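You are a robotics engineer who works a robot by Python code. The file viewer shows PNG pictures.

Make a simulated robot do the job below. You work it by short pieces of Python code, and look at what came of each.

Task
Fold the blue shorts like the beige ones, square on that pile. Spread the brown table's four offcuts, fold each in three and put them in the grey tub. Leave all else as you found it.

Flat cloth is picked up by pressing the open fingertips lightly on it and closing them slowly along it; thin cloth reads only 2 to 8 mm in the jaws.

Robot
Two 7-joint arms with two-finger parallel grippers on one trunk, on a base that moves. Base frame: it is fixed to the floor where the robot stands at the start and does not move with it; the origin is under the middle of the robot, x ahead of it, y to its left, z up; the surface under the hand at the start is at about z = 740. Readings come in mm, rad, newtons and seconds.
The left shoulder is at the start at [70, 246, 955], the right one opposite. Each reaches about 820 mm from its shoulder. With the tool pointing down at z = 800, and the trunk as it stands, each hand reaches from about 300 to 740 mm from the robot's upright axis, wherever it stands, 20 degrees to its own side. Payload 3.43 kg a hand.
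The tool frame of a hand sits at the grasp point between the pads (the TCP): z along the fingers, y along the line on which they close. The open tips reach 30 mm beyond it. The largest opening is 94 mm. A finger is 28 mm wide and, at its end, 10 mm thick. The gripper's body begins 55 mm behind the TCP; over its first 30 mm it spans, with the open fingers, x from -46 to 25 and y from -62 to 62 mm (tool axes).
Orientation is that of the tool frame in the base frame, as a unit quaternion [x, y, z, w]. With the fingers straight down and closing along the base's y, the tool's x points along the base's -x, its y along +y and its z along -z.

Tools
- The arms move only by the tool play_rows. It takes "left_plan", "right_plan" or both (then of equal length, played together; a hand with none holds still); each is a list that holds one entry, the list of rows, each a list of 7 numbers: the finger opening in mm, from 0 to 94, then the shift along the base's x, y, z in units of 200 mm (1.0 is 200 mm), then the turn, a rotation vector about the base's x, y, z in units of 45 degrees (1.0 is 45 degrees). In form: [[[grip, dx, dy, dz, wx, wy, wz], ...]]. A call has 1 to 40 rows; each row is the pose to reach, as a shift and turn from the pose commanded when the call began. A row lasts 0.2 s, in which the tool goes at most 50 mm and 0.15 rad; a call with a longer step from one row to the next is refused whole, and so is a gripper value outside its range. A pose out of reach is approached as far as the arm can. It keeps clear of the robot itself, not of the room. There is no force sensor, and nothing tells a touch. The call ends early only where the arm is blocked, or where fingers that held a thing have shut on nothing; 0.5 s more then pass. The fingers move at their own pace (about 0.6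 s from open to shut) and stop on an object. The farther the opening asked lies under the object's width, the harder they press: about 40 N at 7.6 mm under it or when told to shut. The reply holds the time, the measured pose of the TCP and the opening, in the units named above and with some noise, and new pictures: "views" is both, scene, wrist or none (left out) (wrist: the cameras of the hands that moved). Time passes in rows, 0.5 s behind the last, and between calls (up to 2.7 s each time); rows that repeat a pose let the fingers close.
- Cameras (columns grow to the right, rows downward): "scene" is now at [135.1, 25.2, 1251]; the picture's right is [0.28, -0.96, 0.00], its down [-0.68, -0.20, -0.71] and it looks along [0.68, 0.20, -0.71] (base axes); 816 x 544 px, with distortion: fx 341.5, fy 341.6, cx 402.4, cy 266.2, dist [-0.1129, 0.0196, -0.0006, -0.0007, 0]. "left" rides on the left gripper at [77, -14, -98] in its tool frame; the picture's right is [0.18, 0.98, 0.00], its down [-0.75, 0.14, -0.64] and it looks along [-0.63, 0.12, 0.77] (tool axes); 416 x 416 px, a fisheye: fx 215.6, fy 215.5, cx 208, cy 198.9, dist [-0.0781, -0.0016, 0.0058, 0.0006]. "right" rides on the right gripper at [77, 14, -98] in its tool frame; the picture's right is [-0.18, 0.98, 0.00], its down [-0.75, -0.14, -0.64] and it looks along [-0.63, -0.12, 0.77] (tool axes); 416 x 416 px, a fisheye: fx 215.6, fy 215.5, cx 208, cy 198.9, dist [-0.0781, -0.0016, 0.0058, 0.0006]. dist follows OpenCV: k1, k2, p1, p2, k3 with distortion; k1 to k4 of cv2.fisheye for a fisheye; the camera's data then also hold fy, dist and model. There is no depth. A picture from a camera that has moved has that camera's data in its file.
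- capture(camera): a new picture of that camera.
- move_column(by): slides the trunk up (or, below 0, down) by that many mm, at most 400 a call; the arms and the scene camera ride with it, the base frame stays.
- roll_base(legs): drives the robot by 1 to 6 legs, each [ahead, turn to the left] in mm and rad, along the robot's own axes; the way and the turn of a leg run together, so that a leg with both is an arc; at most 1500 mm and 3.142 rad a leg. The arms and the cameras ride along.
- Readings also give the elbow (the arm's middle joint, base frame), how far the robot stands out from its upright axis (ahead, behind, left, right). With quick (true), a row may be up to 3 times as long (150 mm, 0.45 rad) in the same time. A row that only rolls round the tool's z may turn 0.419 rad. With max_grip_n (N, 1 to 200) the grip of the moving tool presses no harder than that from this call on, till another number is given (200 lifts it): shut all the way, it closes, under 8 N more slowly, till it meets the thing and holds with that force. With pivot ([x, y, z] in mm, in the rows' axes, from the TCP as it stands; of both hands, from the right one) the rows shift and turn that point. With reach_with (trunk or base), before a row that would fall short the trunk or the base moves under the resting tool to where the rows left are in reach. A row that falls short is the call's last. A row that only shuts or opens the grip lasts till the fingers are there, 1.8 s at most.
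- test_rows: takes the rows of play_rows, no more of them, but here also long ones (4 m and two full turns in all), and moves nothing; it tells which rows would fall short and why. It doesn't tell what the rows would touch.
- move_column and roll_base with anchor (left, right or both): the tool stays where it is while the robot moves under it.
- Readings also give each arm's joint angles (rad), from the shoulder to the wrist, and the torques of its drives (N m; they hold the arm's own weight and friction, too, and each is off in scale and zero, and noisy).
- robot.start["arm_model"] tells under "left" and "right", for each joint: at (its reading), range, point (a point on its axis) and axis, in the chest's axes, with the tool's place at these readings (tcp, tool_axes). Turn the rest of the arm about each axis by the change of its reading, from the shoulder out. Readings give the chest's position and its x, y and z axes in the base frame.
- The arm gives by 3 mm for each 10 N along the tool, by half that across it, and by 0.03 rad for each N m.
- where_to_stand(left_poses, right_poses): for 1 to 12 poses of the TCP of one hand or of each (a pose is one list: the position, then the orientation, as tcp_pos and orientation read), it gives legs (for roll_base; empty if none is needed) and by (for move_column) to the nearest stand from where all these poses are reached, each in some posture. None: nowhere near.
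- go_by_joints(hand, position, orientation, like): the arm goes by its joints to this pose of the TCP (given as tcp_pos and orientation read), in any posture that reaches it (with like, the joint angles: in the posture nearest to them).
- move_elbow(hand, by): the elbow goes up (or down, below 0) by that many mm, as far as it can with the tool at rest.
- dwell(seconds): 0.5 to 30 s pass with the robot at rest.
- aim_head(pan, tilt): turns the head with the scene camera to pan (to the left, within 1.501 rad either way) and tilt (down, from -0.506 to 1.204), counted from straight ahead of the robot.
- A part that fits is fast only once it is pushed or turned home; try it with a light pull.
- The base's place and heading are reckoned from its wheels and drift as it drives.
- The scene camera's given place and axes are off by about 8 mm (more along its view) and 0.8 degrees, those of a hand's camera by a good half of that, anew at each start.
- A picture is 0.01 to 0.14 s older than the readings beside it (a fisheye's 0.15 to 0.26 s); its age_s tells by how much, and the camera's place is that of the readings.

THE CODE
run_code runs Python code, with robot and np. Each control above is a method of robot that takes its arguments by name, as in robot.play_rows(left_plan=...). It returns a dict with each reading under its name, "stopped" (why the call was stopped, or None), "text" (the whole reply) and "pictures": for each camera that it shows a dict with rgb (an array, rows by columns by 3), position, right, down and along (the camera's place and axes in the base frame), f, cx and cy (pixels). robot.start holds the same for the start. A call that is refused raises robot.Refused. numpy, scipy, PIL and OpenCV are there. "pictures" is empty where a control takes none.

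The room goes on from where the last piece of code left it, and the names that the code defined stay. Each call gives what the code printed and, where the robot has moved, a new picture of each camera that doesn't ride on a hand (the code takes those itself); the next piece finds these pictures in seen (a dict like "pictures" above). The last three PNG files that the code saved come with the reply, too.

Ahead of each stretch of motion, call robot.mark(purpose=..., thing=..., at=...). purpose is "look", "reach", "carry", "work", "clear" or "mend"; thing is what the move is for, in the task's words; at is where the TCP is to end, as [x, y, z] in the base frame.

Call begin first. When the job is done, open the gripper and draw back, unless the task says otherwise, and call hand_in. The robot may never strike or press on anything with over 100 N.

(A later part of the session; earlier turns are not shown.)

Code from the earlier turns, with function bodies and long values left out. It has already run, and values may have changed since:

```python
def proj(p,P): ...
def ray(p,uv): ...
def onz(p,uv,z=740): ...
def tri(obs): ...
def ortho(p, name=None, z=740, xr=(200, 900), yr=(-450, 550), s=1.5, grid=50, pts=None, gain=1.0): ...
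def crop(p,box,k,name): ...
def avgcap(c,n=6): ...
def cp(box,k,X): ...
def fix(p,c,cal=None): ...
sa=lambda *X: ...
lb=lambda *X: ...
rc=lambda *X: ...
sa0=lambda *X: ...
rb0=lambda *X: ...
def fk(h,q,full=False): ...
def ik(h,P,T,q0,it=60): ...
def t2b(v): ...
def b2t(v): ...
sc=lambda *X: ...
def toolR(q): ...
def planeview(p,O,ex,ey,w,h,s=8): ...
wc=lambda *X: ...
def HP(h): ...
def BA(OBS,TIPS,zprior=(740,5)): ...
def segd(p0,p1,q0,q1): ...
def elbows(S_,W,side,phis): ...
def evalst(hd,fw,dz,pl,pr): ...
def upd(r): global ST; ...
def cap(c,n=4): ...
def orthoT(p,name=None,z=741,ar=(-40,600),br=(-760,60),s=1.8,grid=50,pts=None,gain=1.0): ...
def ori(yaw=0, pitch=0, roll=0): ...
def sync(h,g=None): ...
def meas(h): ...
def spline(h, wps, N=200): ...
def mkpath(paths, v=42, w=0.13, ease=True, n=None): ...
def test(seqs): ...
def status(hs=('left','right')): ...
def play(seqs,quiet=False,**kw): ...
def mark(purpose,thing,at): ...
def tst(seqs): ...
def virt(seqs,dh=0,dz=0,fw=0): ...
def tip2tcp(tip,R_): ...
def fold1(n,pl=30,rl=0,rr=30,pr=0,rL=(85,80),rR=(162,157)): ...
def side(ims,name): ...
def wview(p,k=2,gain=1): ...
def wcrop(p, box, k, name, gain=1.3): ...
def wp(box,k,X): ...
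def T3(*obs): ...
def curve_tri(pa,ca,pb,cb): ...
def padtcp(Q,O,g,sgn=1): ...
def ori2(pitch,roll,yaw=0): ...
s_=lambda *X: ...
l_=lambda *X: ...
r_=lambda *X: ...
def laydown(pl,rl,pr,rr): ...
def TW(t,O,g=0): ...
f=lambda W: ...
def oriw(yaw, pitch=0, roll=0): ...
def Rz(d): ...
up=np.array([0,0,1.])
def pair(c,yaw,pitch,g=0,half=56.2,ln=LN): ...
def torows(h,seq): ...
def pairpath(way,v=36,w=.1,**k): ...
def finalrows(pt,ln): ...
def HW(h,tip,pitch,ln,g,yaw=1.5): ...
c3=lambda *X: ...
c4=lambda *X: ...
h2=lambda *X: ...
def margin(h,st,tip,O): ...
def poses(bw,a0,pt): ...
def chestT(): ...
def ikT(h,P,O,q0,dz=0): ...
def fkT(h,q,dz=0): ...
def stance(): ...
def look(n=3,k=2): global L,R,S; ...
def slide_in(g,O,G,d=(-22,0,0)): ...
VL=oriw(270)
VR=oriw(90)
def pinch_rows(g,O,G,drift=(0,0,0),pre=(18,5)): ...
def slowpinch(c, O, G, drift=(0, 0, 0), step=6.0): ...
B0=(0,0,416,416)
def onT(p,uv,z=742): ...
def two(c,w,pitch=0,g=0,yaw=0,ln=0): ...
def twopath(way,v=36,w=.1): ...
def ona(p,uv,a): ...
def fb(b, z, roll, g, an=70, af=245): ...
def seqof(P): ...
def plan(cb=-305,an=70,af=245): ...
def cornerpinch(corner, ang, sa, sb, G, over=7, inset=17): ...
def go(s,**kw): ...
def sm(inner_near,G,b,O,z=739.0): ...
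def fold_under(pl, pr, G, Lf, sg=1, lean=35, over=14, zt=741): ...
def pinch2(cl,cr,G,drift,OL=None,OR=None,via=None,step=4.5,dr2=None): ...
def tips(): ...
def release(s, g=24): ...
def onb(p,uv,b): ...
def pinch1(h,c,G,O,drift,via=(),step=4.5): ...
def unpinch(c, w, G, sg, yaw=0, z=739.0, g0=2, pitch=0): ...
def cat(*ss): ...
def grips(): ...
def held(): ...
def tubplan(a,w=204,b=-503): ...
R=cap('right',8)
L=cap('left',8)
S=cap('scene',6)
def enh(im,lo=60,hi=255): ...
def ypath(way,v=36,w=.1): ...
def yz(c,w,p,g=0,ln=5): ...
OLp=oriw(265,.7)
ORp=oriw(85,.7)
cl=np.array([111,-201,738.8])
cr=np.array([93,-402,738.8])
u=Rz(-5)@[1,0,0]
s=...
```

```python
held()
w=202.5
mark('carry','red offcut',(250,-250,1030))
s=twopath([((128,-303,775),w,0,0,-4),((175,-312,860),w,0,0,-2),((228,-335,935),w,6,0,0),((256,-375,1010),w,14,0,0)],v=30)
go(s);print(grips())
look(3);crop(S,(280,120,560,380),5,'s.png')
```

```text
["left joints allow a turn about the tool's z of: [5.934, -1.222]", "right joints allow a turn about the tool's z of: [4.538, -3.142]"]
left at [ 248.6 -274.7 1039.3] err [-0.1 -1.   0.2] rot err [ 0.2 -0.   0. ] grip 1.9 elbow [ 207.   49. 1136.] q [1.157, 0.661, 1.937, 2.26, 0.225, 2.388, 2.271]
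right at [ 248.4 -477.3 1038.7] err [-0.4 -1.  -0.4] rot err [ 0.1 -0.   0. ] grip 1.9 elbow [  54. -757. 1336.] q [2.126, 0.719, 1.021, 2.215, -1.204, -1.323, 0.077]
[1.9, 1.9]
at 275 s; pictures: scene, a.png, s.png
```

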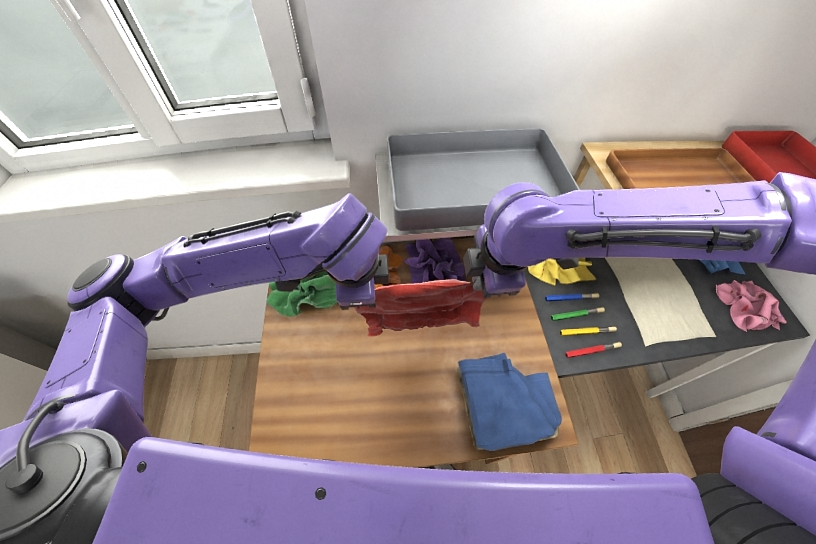

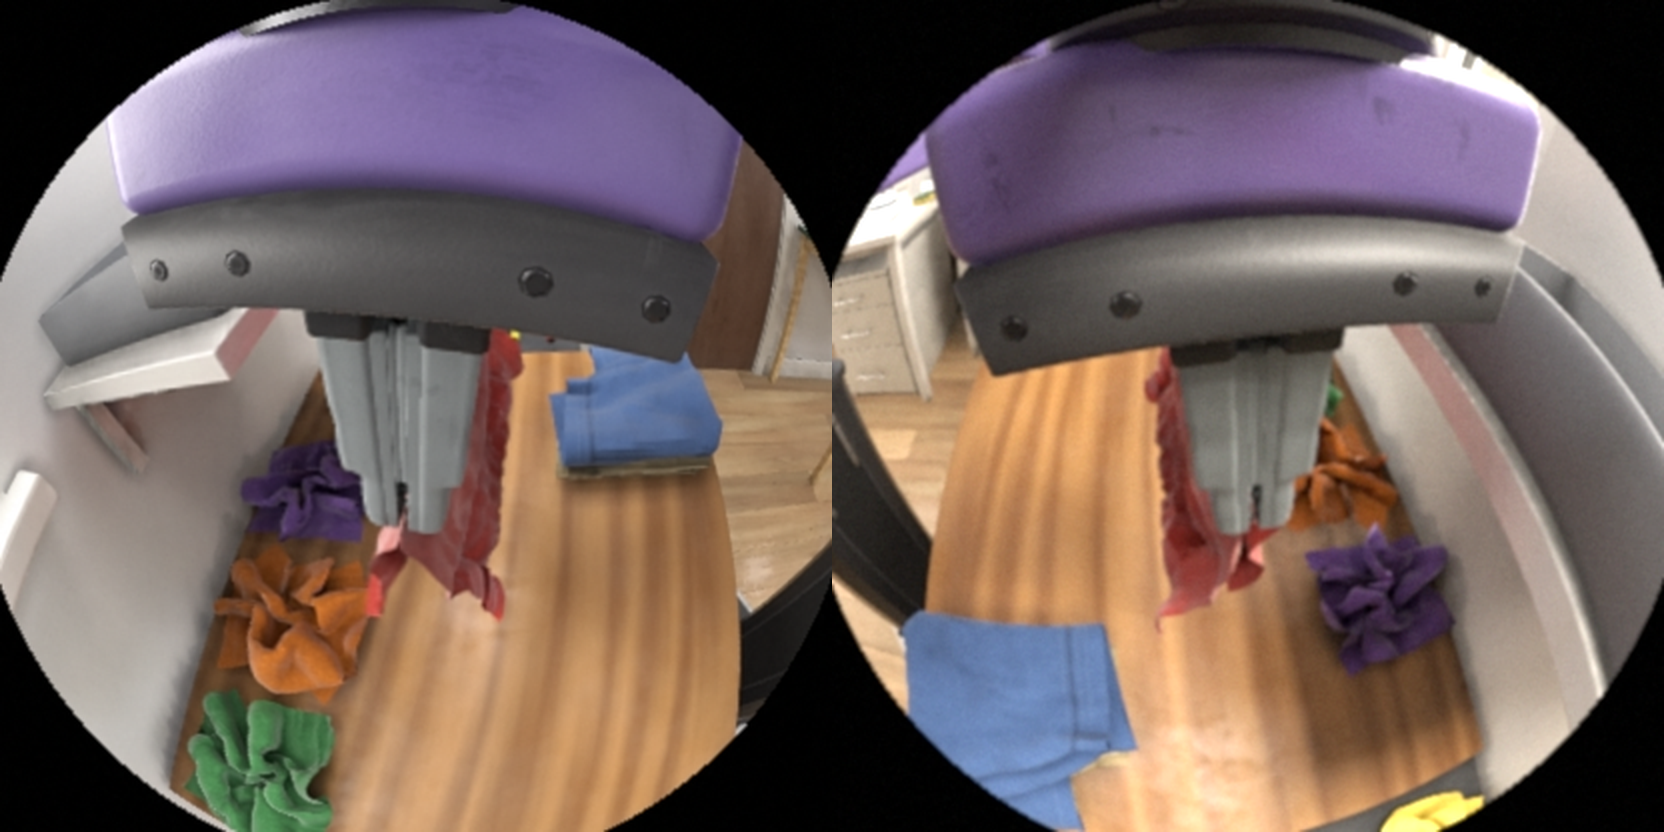

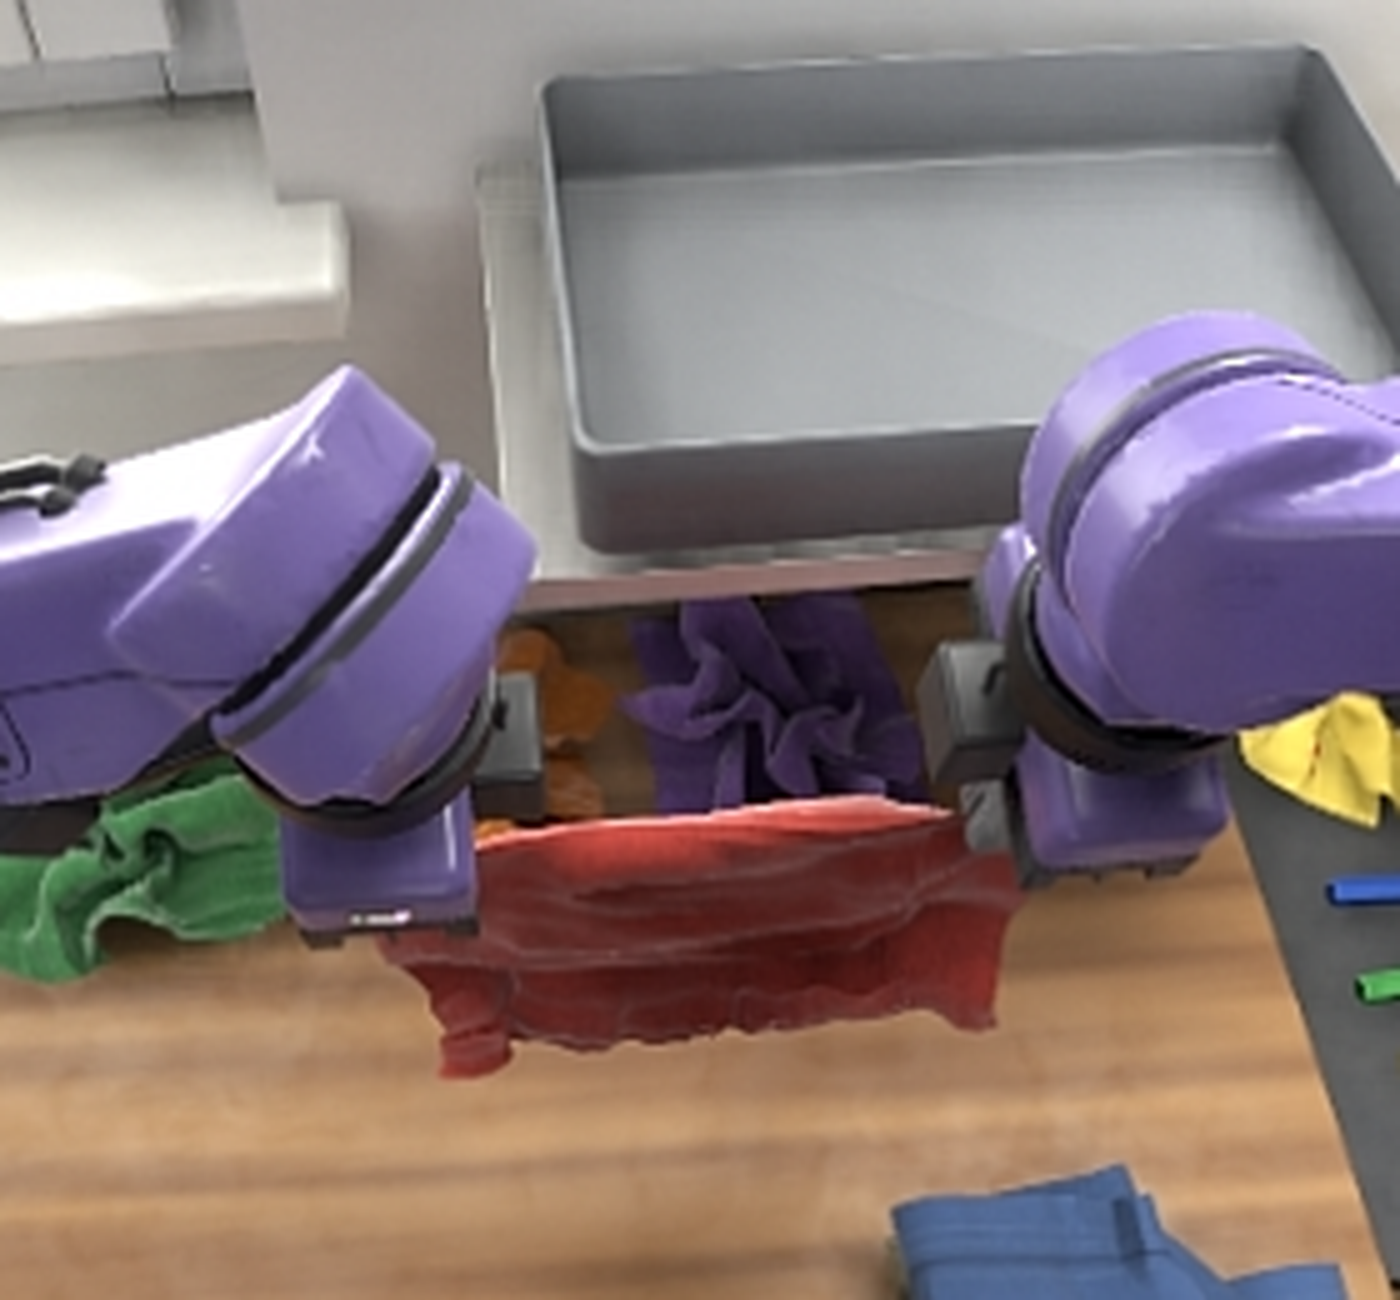

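```python
bx=(280,120,560,380)
print(T3((S,cp(bx,5,(443,1077))),(L,wp(B0,2,(501,618)))))
print(T3((S,cp(bx,5,(996,1028))),(R,wp(B0,2,(327,632)))))
side([wcrop(L,(150,220,290,340),6,None,1.3),wcrop(R,(130,220,270,340),6,None,1.3)],'o.png')
for nm,p,uv,b in (('Lfar',L,(374,616),-258),('Rfar',R,(405,590),-490)):
    print(nm,onb(p,wp(B0,2,uv),b))
```

```text
(array([ 233.1, -271.2,  885.5]), [0.2, 0.2])
(array([ 230.7, -490.5,  889.9]), [0.6, 0.6])
Lfar [ 298.1 -258.   912.3]
Rfar [ 261.5 -490.   957.1]
at 275 s; pictures: o.png
```

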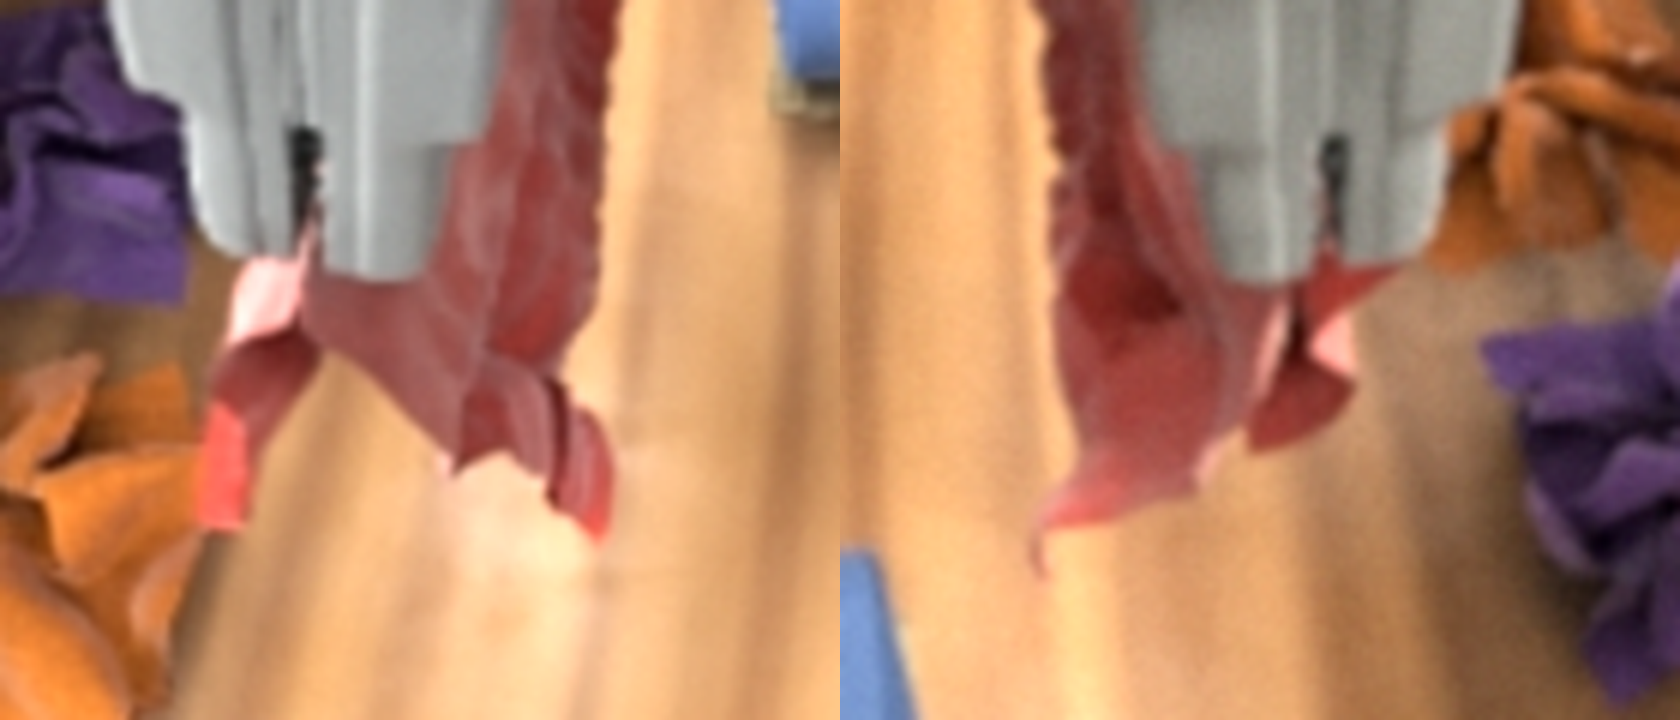

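```python
mark('mend','red offcut',(248,-200,771))
s=twopath([((200,-330,935),w,4),((135,-303,885),w,-4),((128,-300,866),w,-4),((152,-300,846),w,2),((192,-300,812),w,12),((214,-300,780),w,16),((225,-300,756),w,10),((228,-300,742),w,0)],v=26)
s=cat(s,seqof([two((228,-300,739.2),w)]),unpinch((228,-300),w,44,+1))
go(s)
look(3);orthoT(S,'s.png',742,(20,400),(-480,-120),2.6)
```

```text
["left joints allow a turn about the tool's z of: [6.283, -1.222]", "right joints allow a turn about the tool's z of: [3.665, -2.967]"]
left at [ 247.8 -199.3  771.4] err [-1.2 -0.5  2.4] rot err [0.1 0.4 0.3] grip 44.4 elbow [ 110.   95. 1039.] q [0.546, 0.785, 1.941, 1.881, 0.291, 1.682, 2.253]
right at [ 247.8 -400.6  772. ] err [-1.2  0.7  3. ] rot err [0.4 0.2 0.1] grip 44.0 elbow [ 154. -635. 1183.] q [1.492, 0.201, 0.867, 1.587, -1.414, -0.993, -0.017]
at 280 s; pictures: scene, a.png, s.png
```

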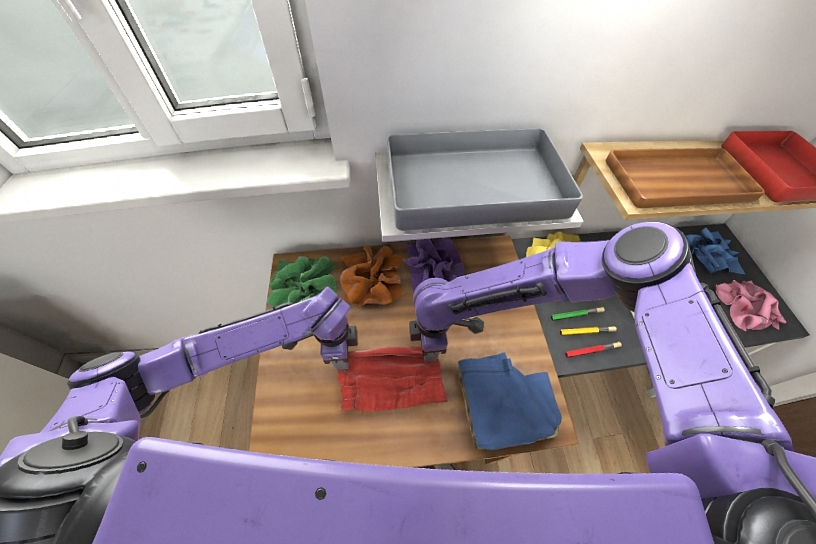

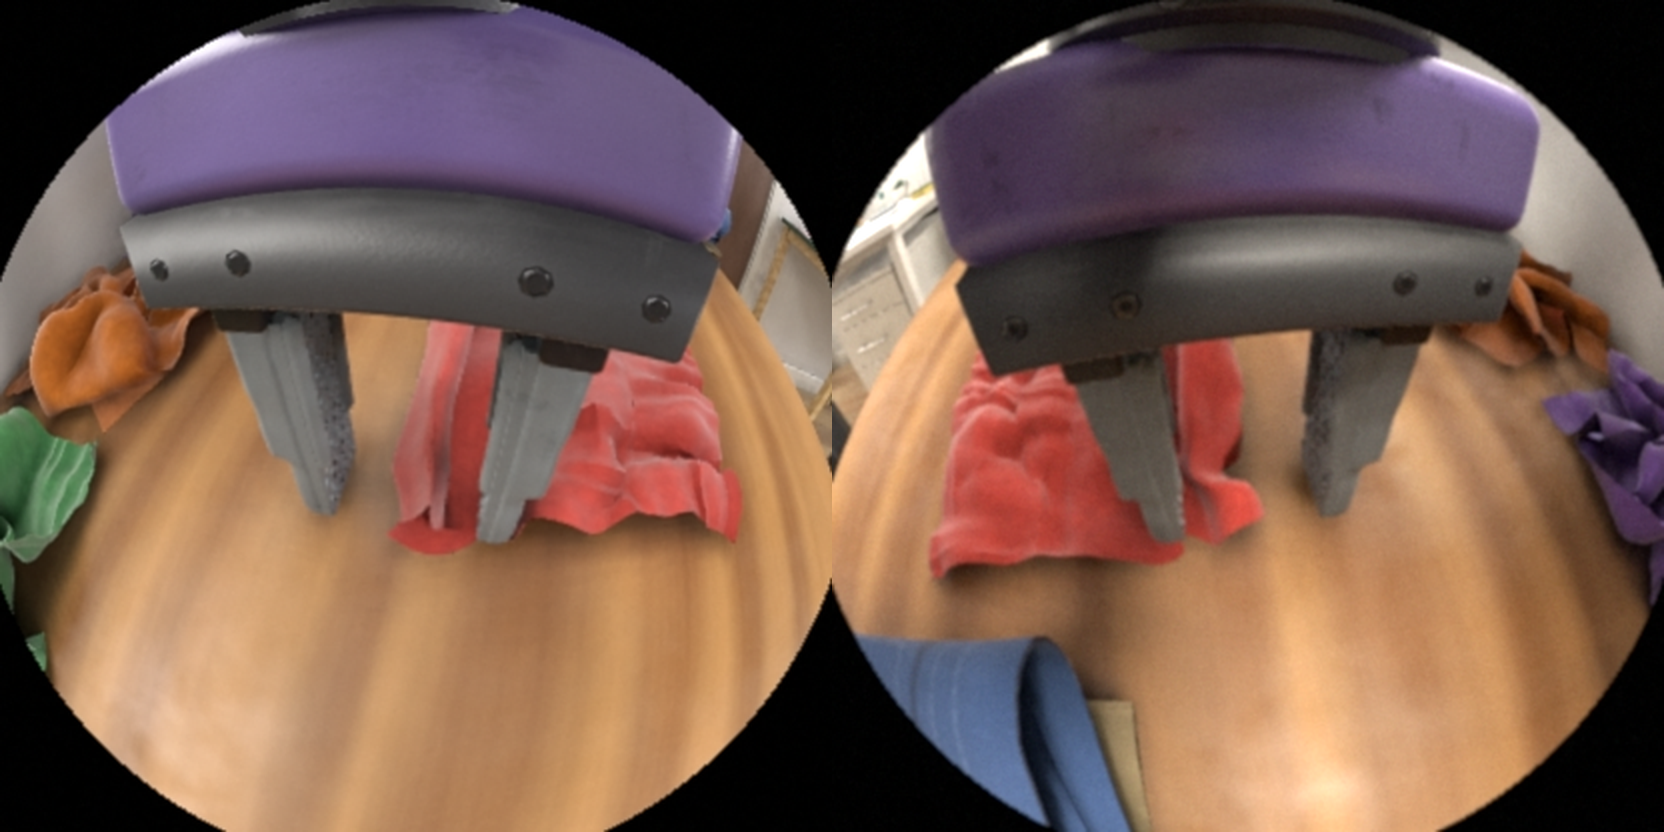

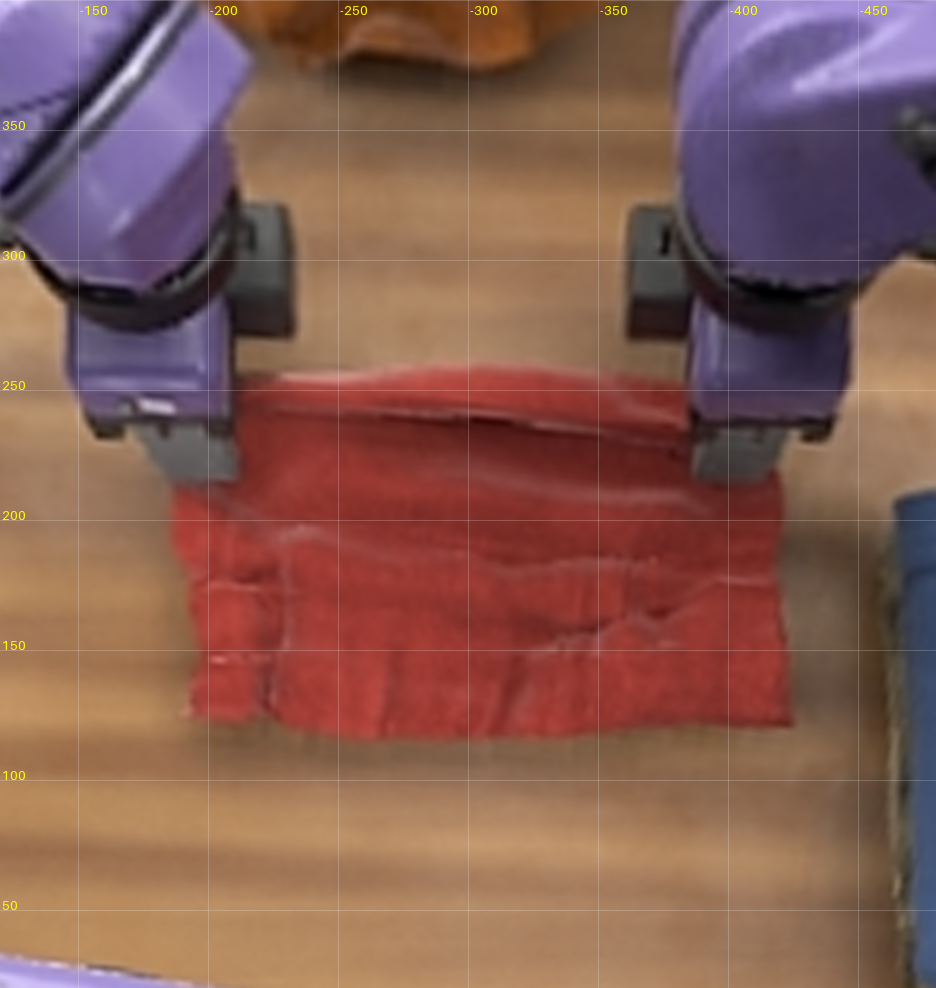

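```python
mark('reach','red offcut',(195,-205,790))
cl=np.array([194,-206,739.6]);cr=np.array([196,-403,739.6])
s=mkpath({'left':[TW(np.array([248,-199,762]),VL,44),TW(np.array([228,-202,780]),VL,44),TW(cl+up*24,VL,44)],'right':[TW(np.array([248,-401,762]),VR,44),TW(np.array([228,-402,780]),VR,44),TW(cr+up*24,VR,44)]},v=26)
go(s)
look(3)
side([orthoT(L,None,744,(90,290),(-330,-150),3.5,25),orthoT(R,None,744,(90,290),(-450,-270),3.5,25)],'o.png')
```

```text
["left joints allow a turn about the tool's z of: [6.283, -1.222]", "right joints allow a turn about the tool's z of: [2.793, -3.142]"]
left at [ 193.5 -206.4  794.2] err [-0.5 -0.4  0.6] rot err [0.2 0.1 0.3] grip 44.4 elbow [ 100.  110. 1044.] q [0.522, 0.848, 1.885, 2.096, 0.206, 1.758, 2.377]
right at [ 196.2 -403.1  793.5] err [ 0.2 -0.1 -0.1] rot err [ 0.2 -0.3  0.1] grip 43.7 elbow [ 152. -650. 1208.] q [1.587, 0.25, 0.822, 1.845, -1.539, -0.993, 0.209]
at 282 s; pictures: scene, a.png, o.png
```

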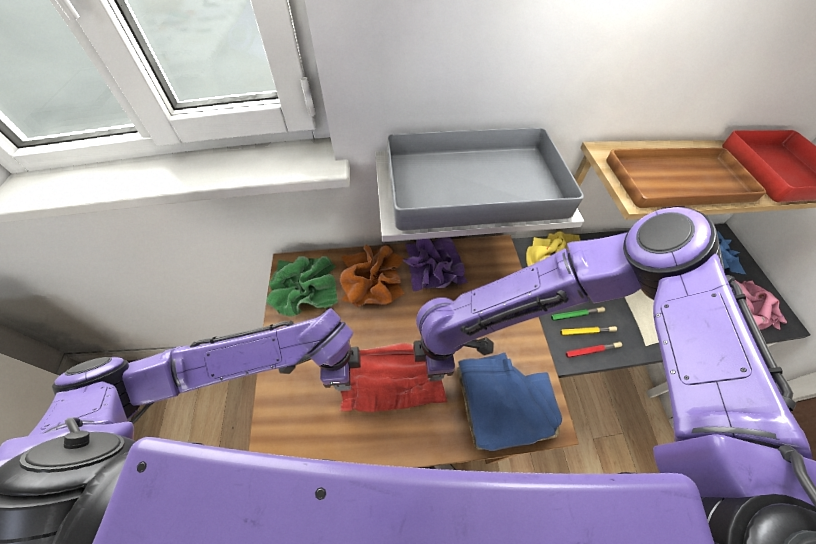

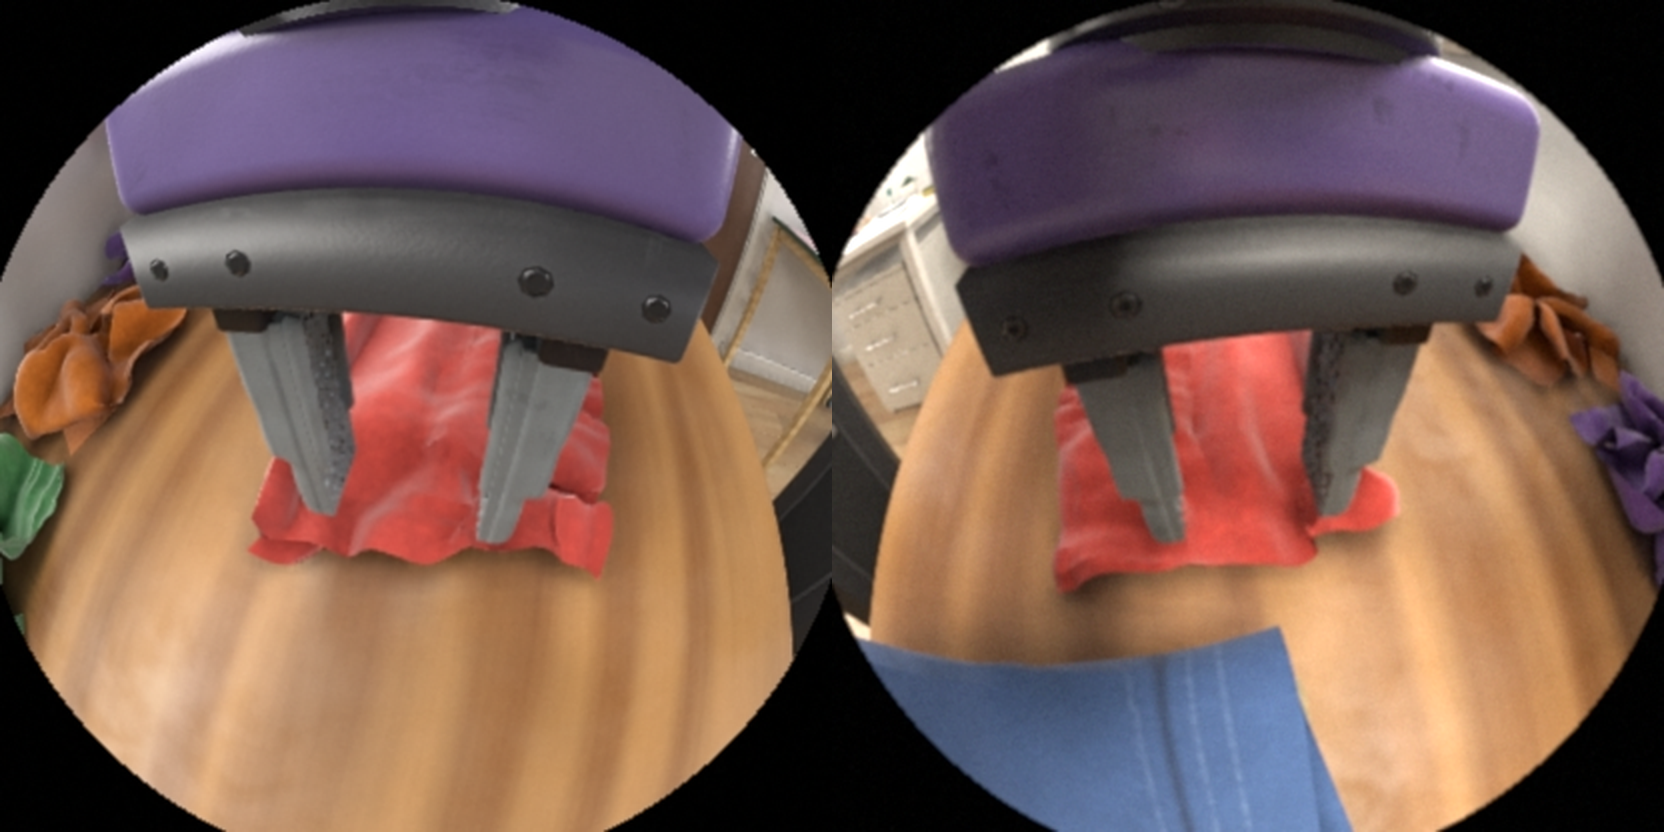

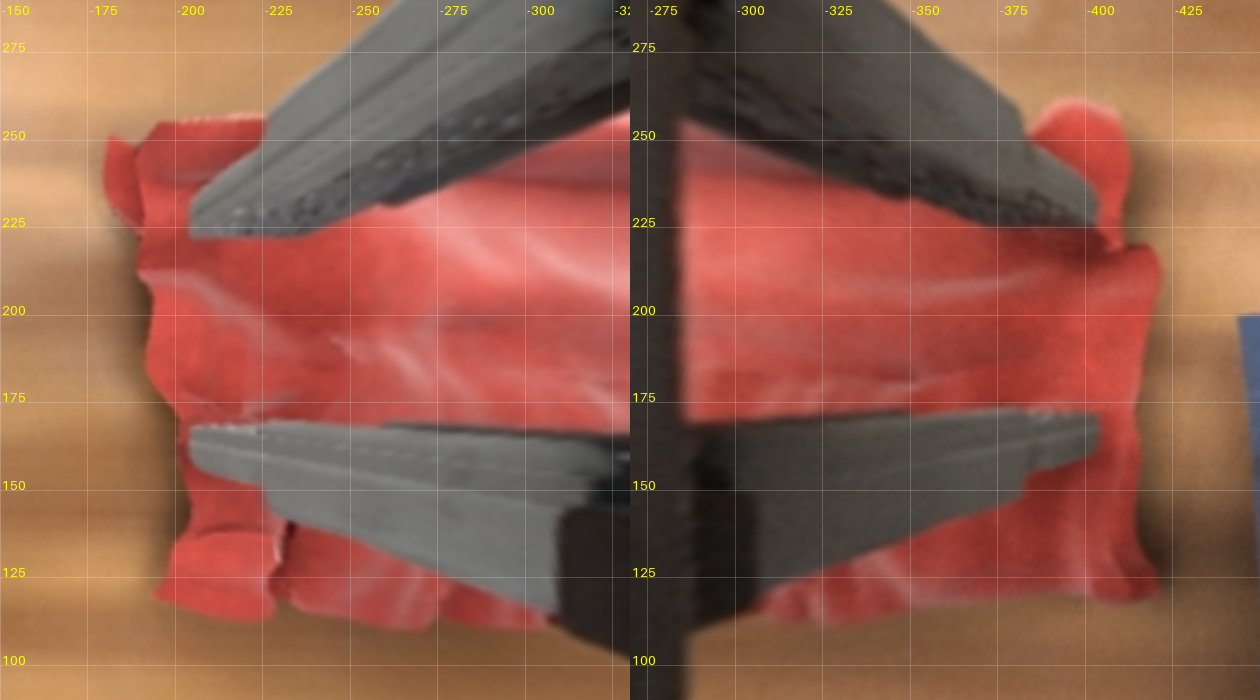

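```python
mark('work','red offcut',(208,-212,772))
cl=np.array([188,-212,739.6]);cr=np.array([193,-400,739.6]);u=np.array([1.,0,0])
s={'left':[TW(cl+up*8,VL,44),TW(cl+up*1,VL,44),TW(cl,VL,44)]+slowpinch(cl,VL,44,u*20,4.5),
   'right':[TW(cr+up*8,VR,44),TW(cr+up*1,VR,44),TW(cr,VR,44)]+slowpinch(cr,VR,44,u*20,4.5)}
go(s);print(grips(),tips())
held()
w=191
mark('carry','red offcut',(250,-280,1030))
s=twopath([((212,-306,775),189,0,0,1),((220,-314,860),w,1,0,0),((236,-338,935),w,7,0,0),((256,-375,1010),w,14,0,0)],v=30)
go(s);print(grips())
look(3);crop(S,(280,120,560,380),5,'s.png')
```

```text
["left joints allow a turn about the tool's z of: [6.283, -1.222]", "right joints allow a turn about the tool's z of: [3.316, -3.142]"]
left at [ 206.2 -212.3  771.1] err [-1.8 -0.3  1.5] rot err [-0.1 -0.2  0.1] grip 8.1 elbow [  99.   97. 1033.] q [0.497, 0.792, 1.899, 1.99, 0.201, 1.703, 2.351]
right at [ 212.3 -399.9  772.2] err [-0.7  0.1  2.6] rot err [ 0.2 -0.  -0.1] grip 1.9 elbow [ 153. -640. 1189.] q [1.518, 0.216, 0.831, 1.719, -1.513, -0.977, 0.127]
[8.1, 1.9] [array([ 208. , -212. ,  739.6]), array([ 213. , -400. ,  739.6])]
["left joints allow a turn about the tool's z of: [5.934, -1.222]", "right joints allow a turn about the tool's z of: [4.538, -3.142]"]
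left at [ 249.2 -279.8 1039.6] err [ 0.4 -0.3  0.5] rot err [0.2 0.1 0.2] grip 8.1 elbow [ 210.   45. 1139.] q [1.176, 0.644, 1.92, 2.244, 0.243, 2.375, 2.292]
right at [ 249.1 -470.7 1038.8] err [ 0.4 -0.2 -0.3] rot err [-0.1 -0.   0.1] grip 1.9 elbow [  57. -746. 1349.] q [2.171, 0.67, 0.981, 2.206, -1.189, -1.272, 0.07]
[8.1, 1.9]
at 288 s; pictures: scene, a.png, s.png
```

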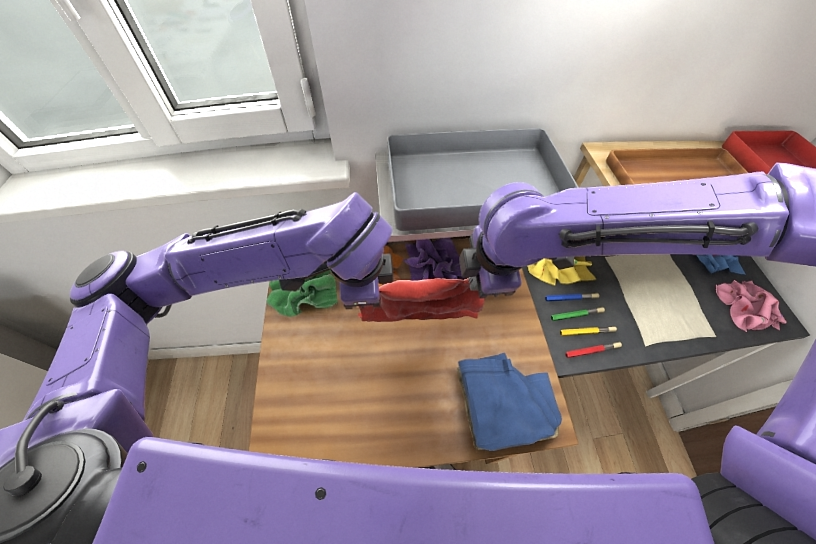

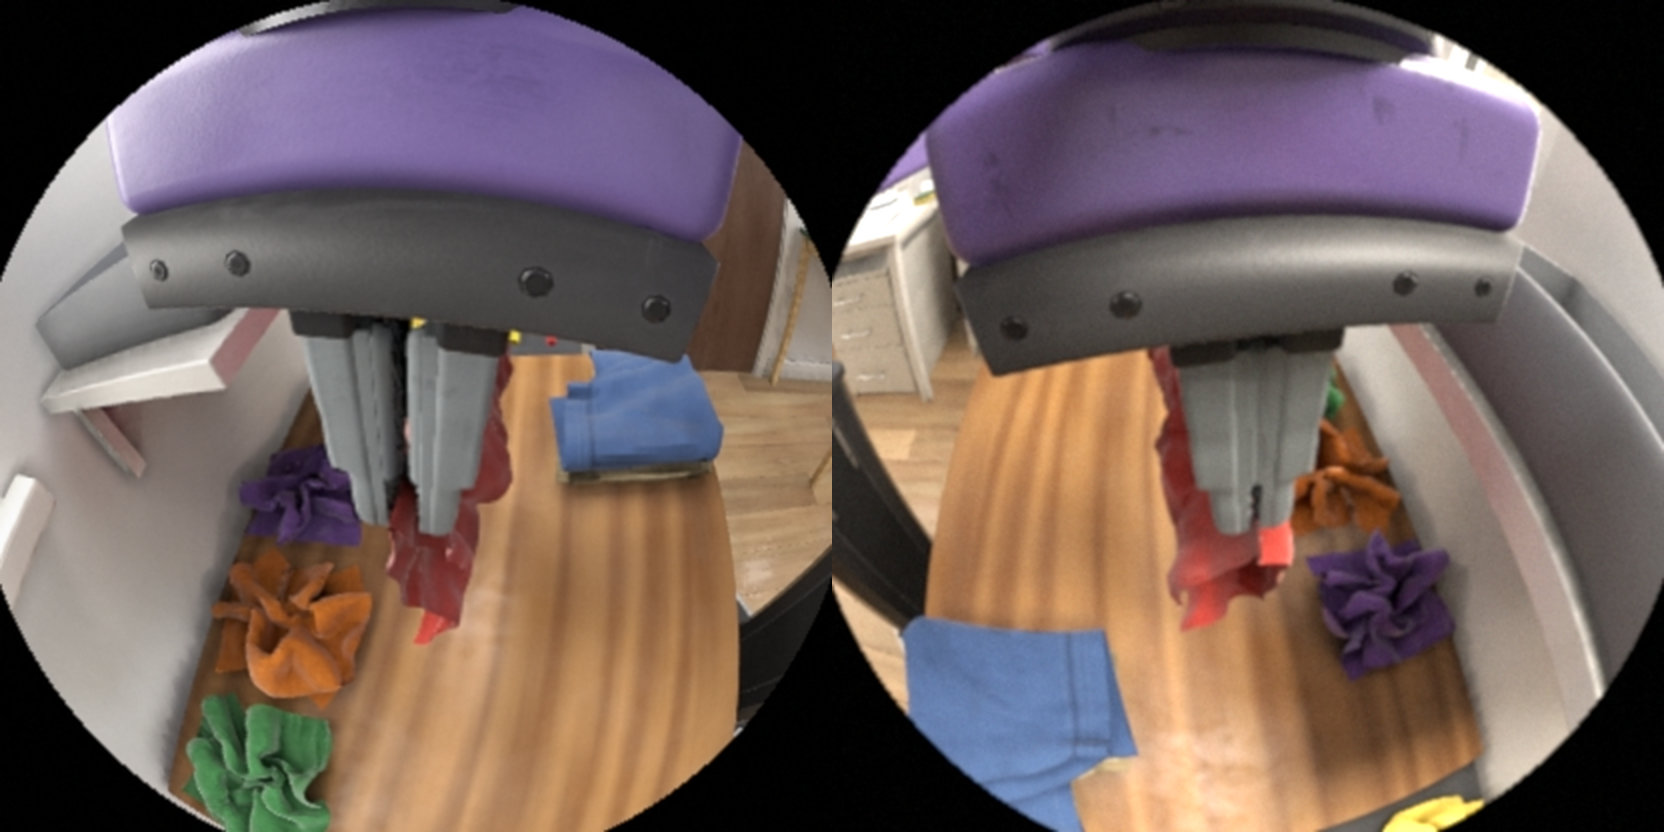

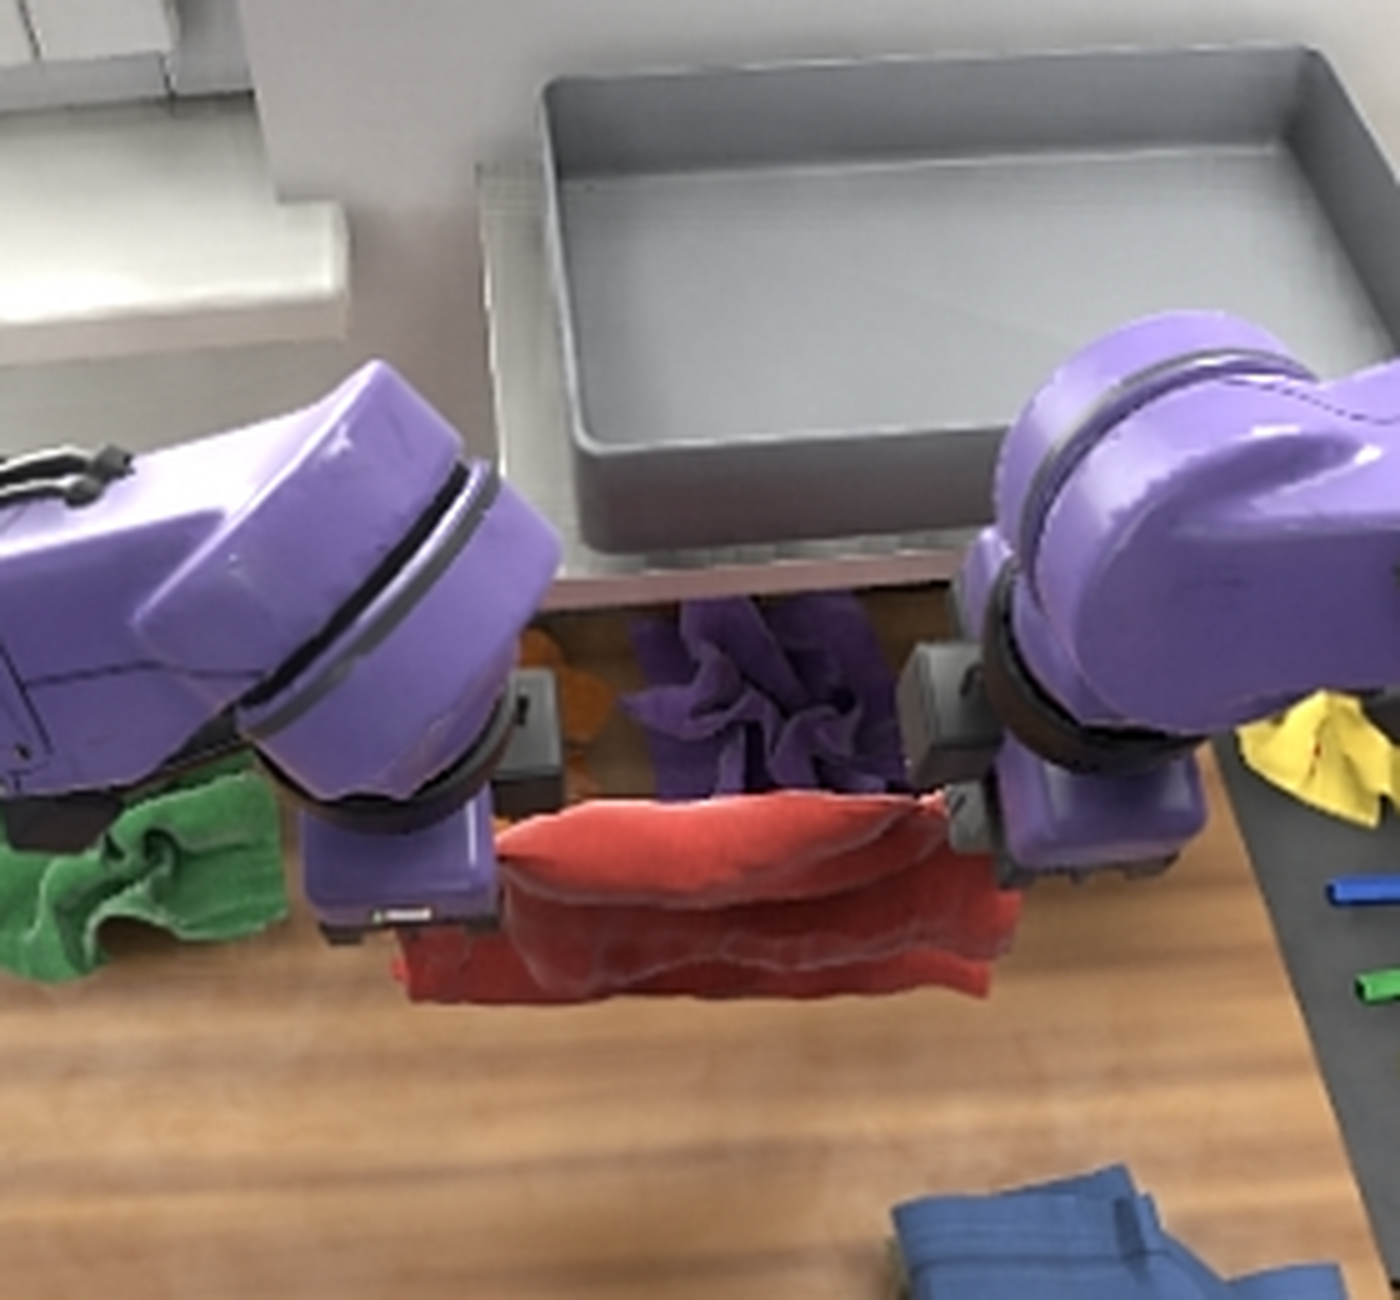

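```python
print(T3((S,cp(bx,5,(411,1000))),(L,wp(B0,2,(417,642)))))
print(T3((S,cp(bx,5,(988,996))),(R,wp(B0,2,(351,630)))))
print([ona(S,cp(bx,5,p),256) for p in ((411,1000),(700,998),(988,996),(560,995),(750,965),(950,955))])
side([wcrop(L,(150,210,290,340),6,None,1.4),wcrop(R,(130,210,270,340),6,None,1.4)],'o.png')
enh(crop(S,(350,270,495,330),10,'s.png')).save('s.png')
```

```text
(array([ 281.7, -259.9,  864. ]), [4.1, 4.1])
(array([ 242.1, -487.4,  898.9]), [2.1, 2.1])
[array([ 256. , -262.2,  909.5]), array([ 256. , -375.7,  888. ]), array([ 256. , -498.2,  863.1]), array([ 256. , -319.9,  902.4]), array([ 256. , -394.4,  913.9]), array([ 256. , -474.9,  906. ])]
at 288 s; pictures: o.png, s.png
```

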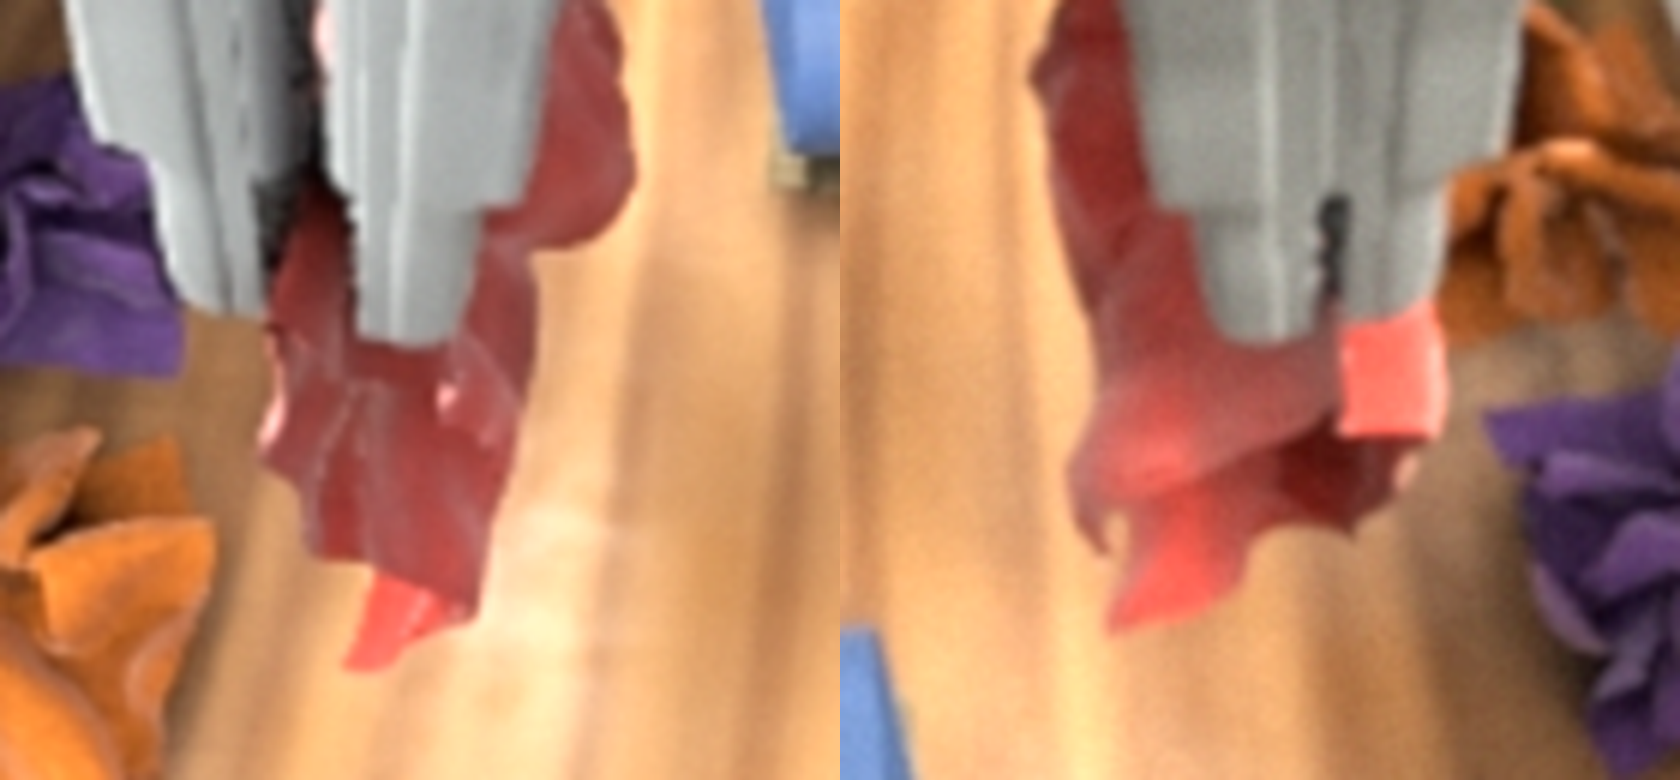

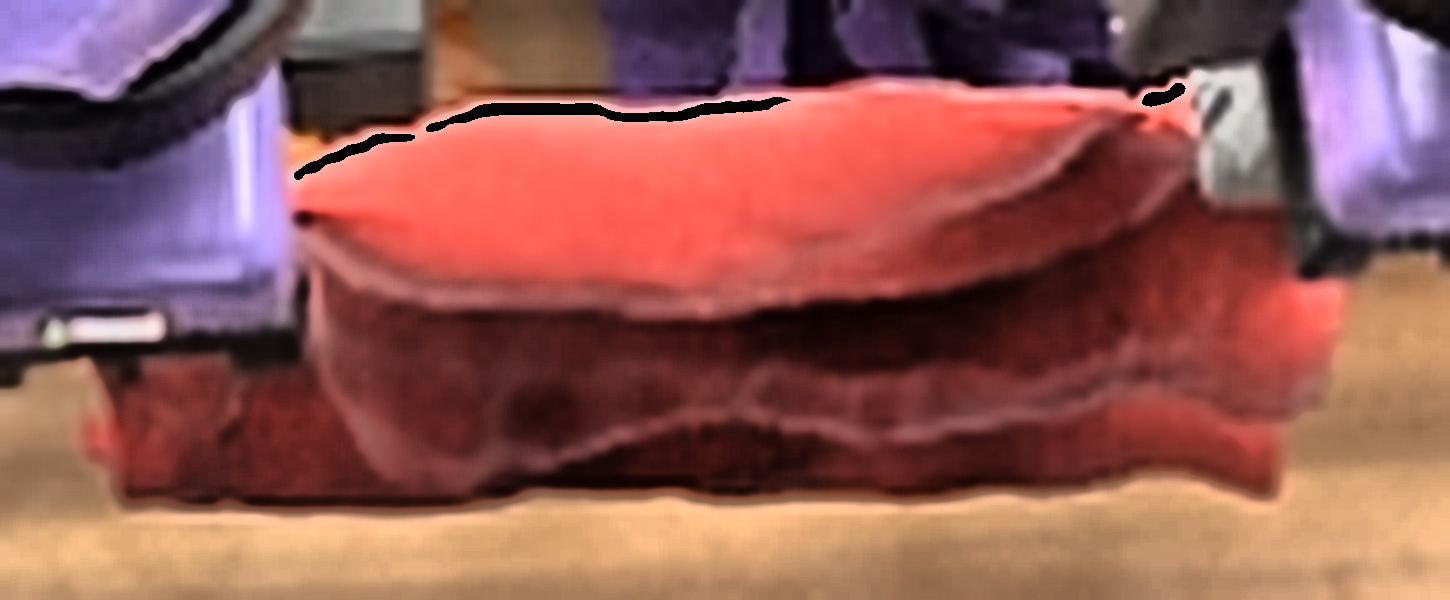

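```python
w=202
mark('carry','red offcut',(275,-360,1190))
s=twopath([((264,-410,1060),197,18),((286,-462,1165),w,28)],v=30)
go(s);print(grips())
look(3);crop(S,(330,60,640,320),5,'s.png')
```

```text
["left joints allow a turn about the tool's z of: [5.76, -1.047]", "right joints allow a turn about the tool's z of: [3.316, -2.967]"]
left at [ 271.2 -362.6 1193. ] err [-0.7 -1.6  1.5] rot err [-0.1 -0.3  0.1] grip 8.1 elbow [ 244.  -47. 1264.] q [1.674, 0.33, 1.881, 1.979, 0.286, 2.529, 2.257]
right at [ 272.1 -562.6 1191.9] err [0.2 0.4 0.4] rot err [ 0.2 -0.2  0.1] grip 1.9 elbow [ -48. -807. 1349.] q [2.484, 1.045, 1.045, 2.218, -1.021, -1.491, -0.185]
[8.1, 1.9]
at 290 s; pictures: scene, a.png, s.png
```

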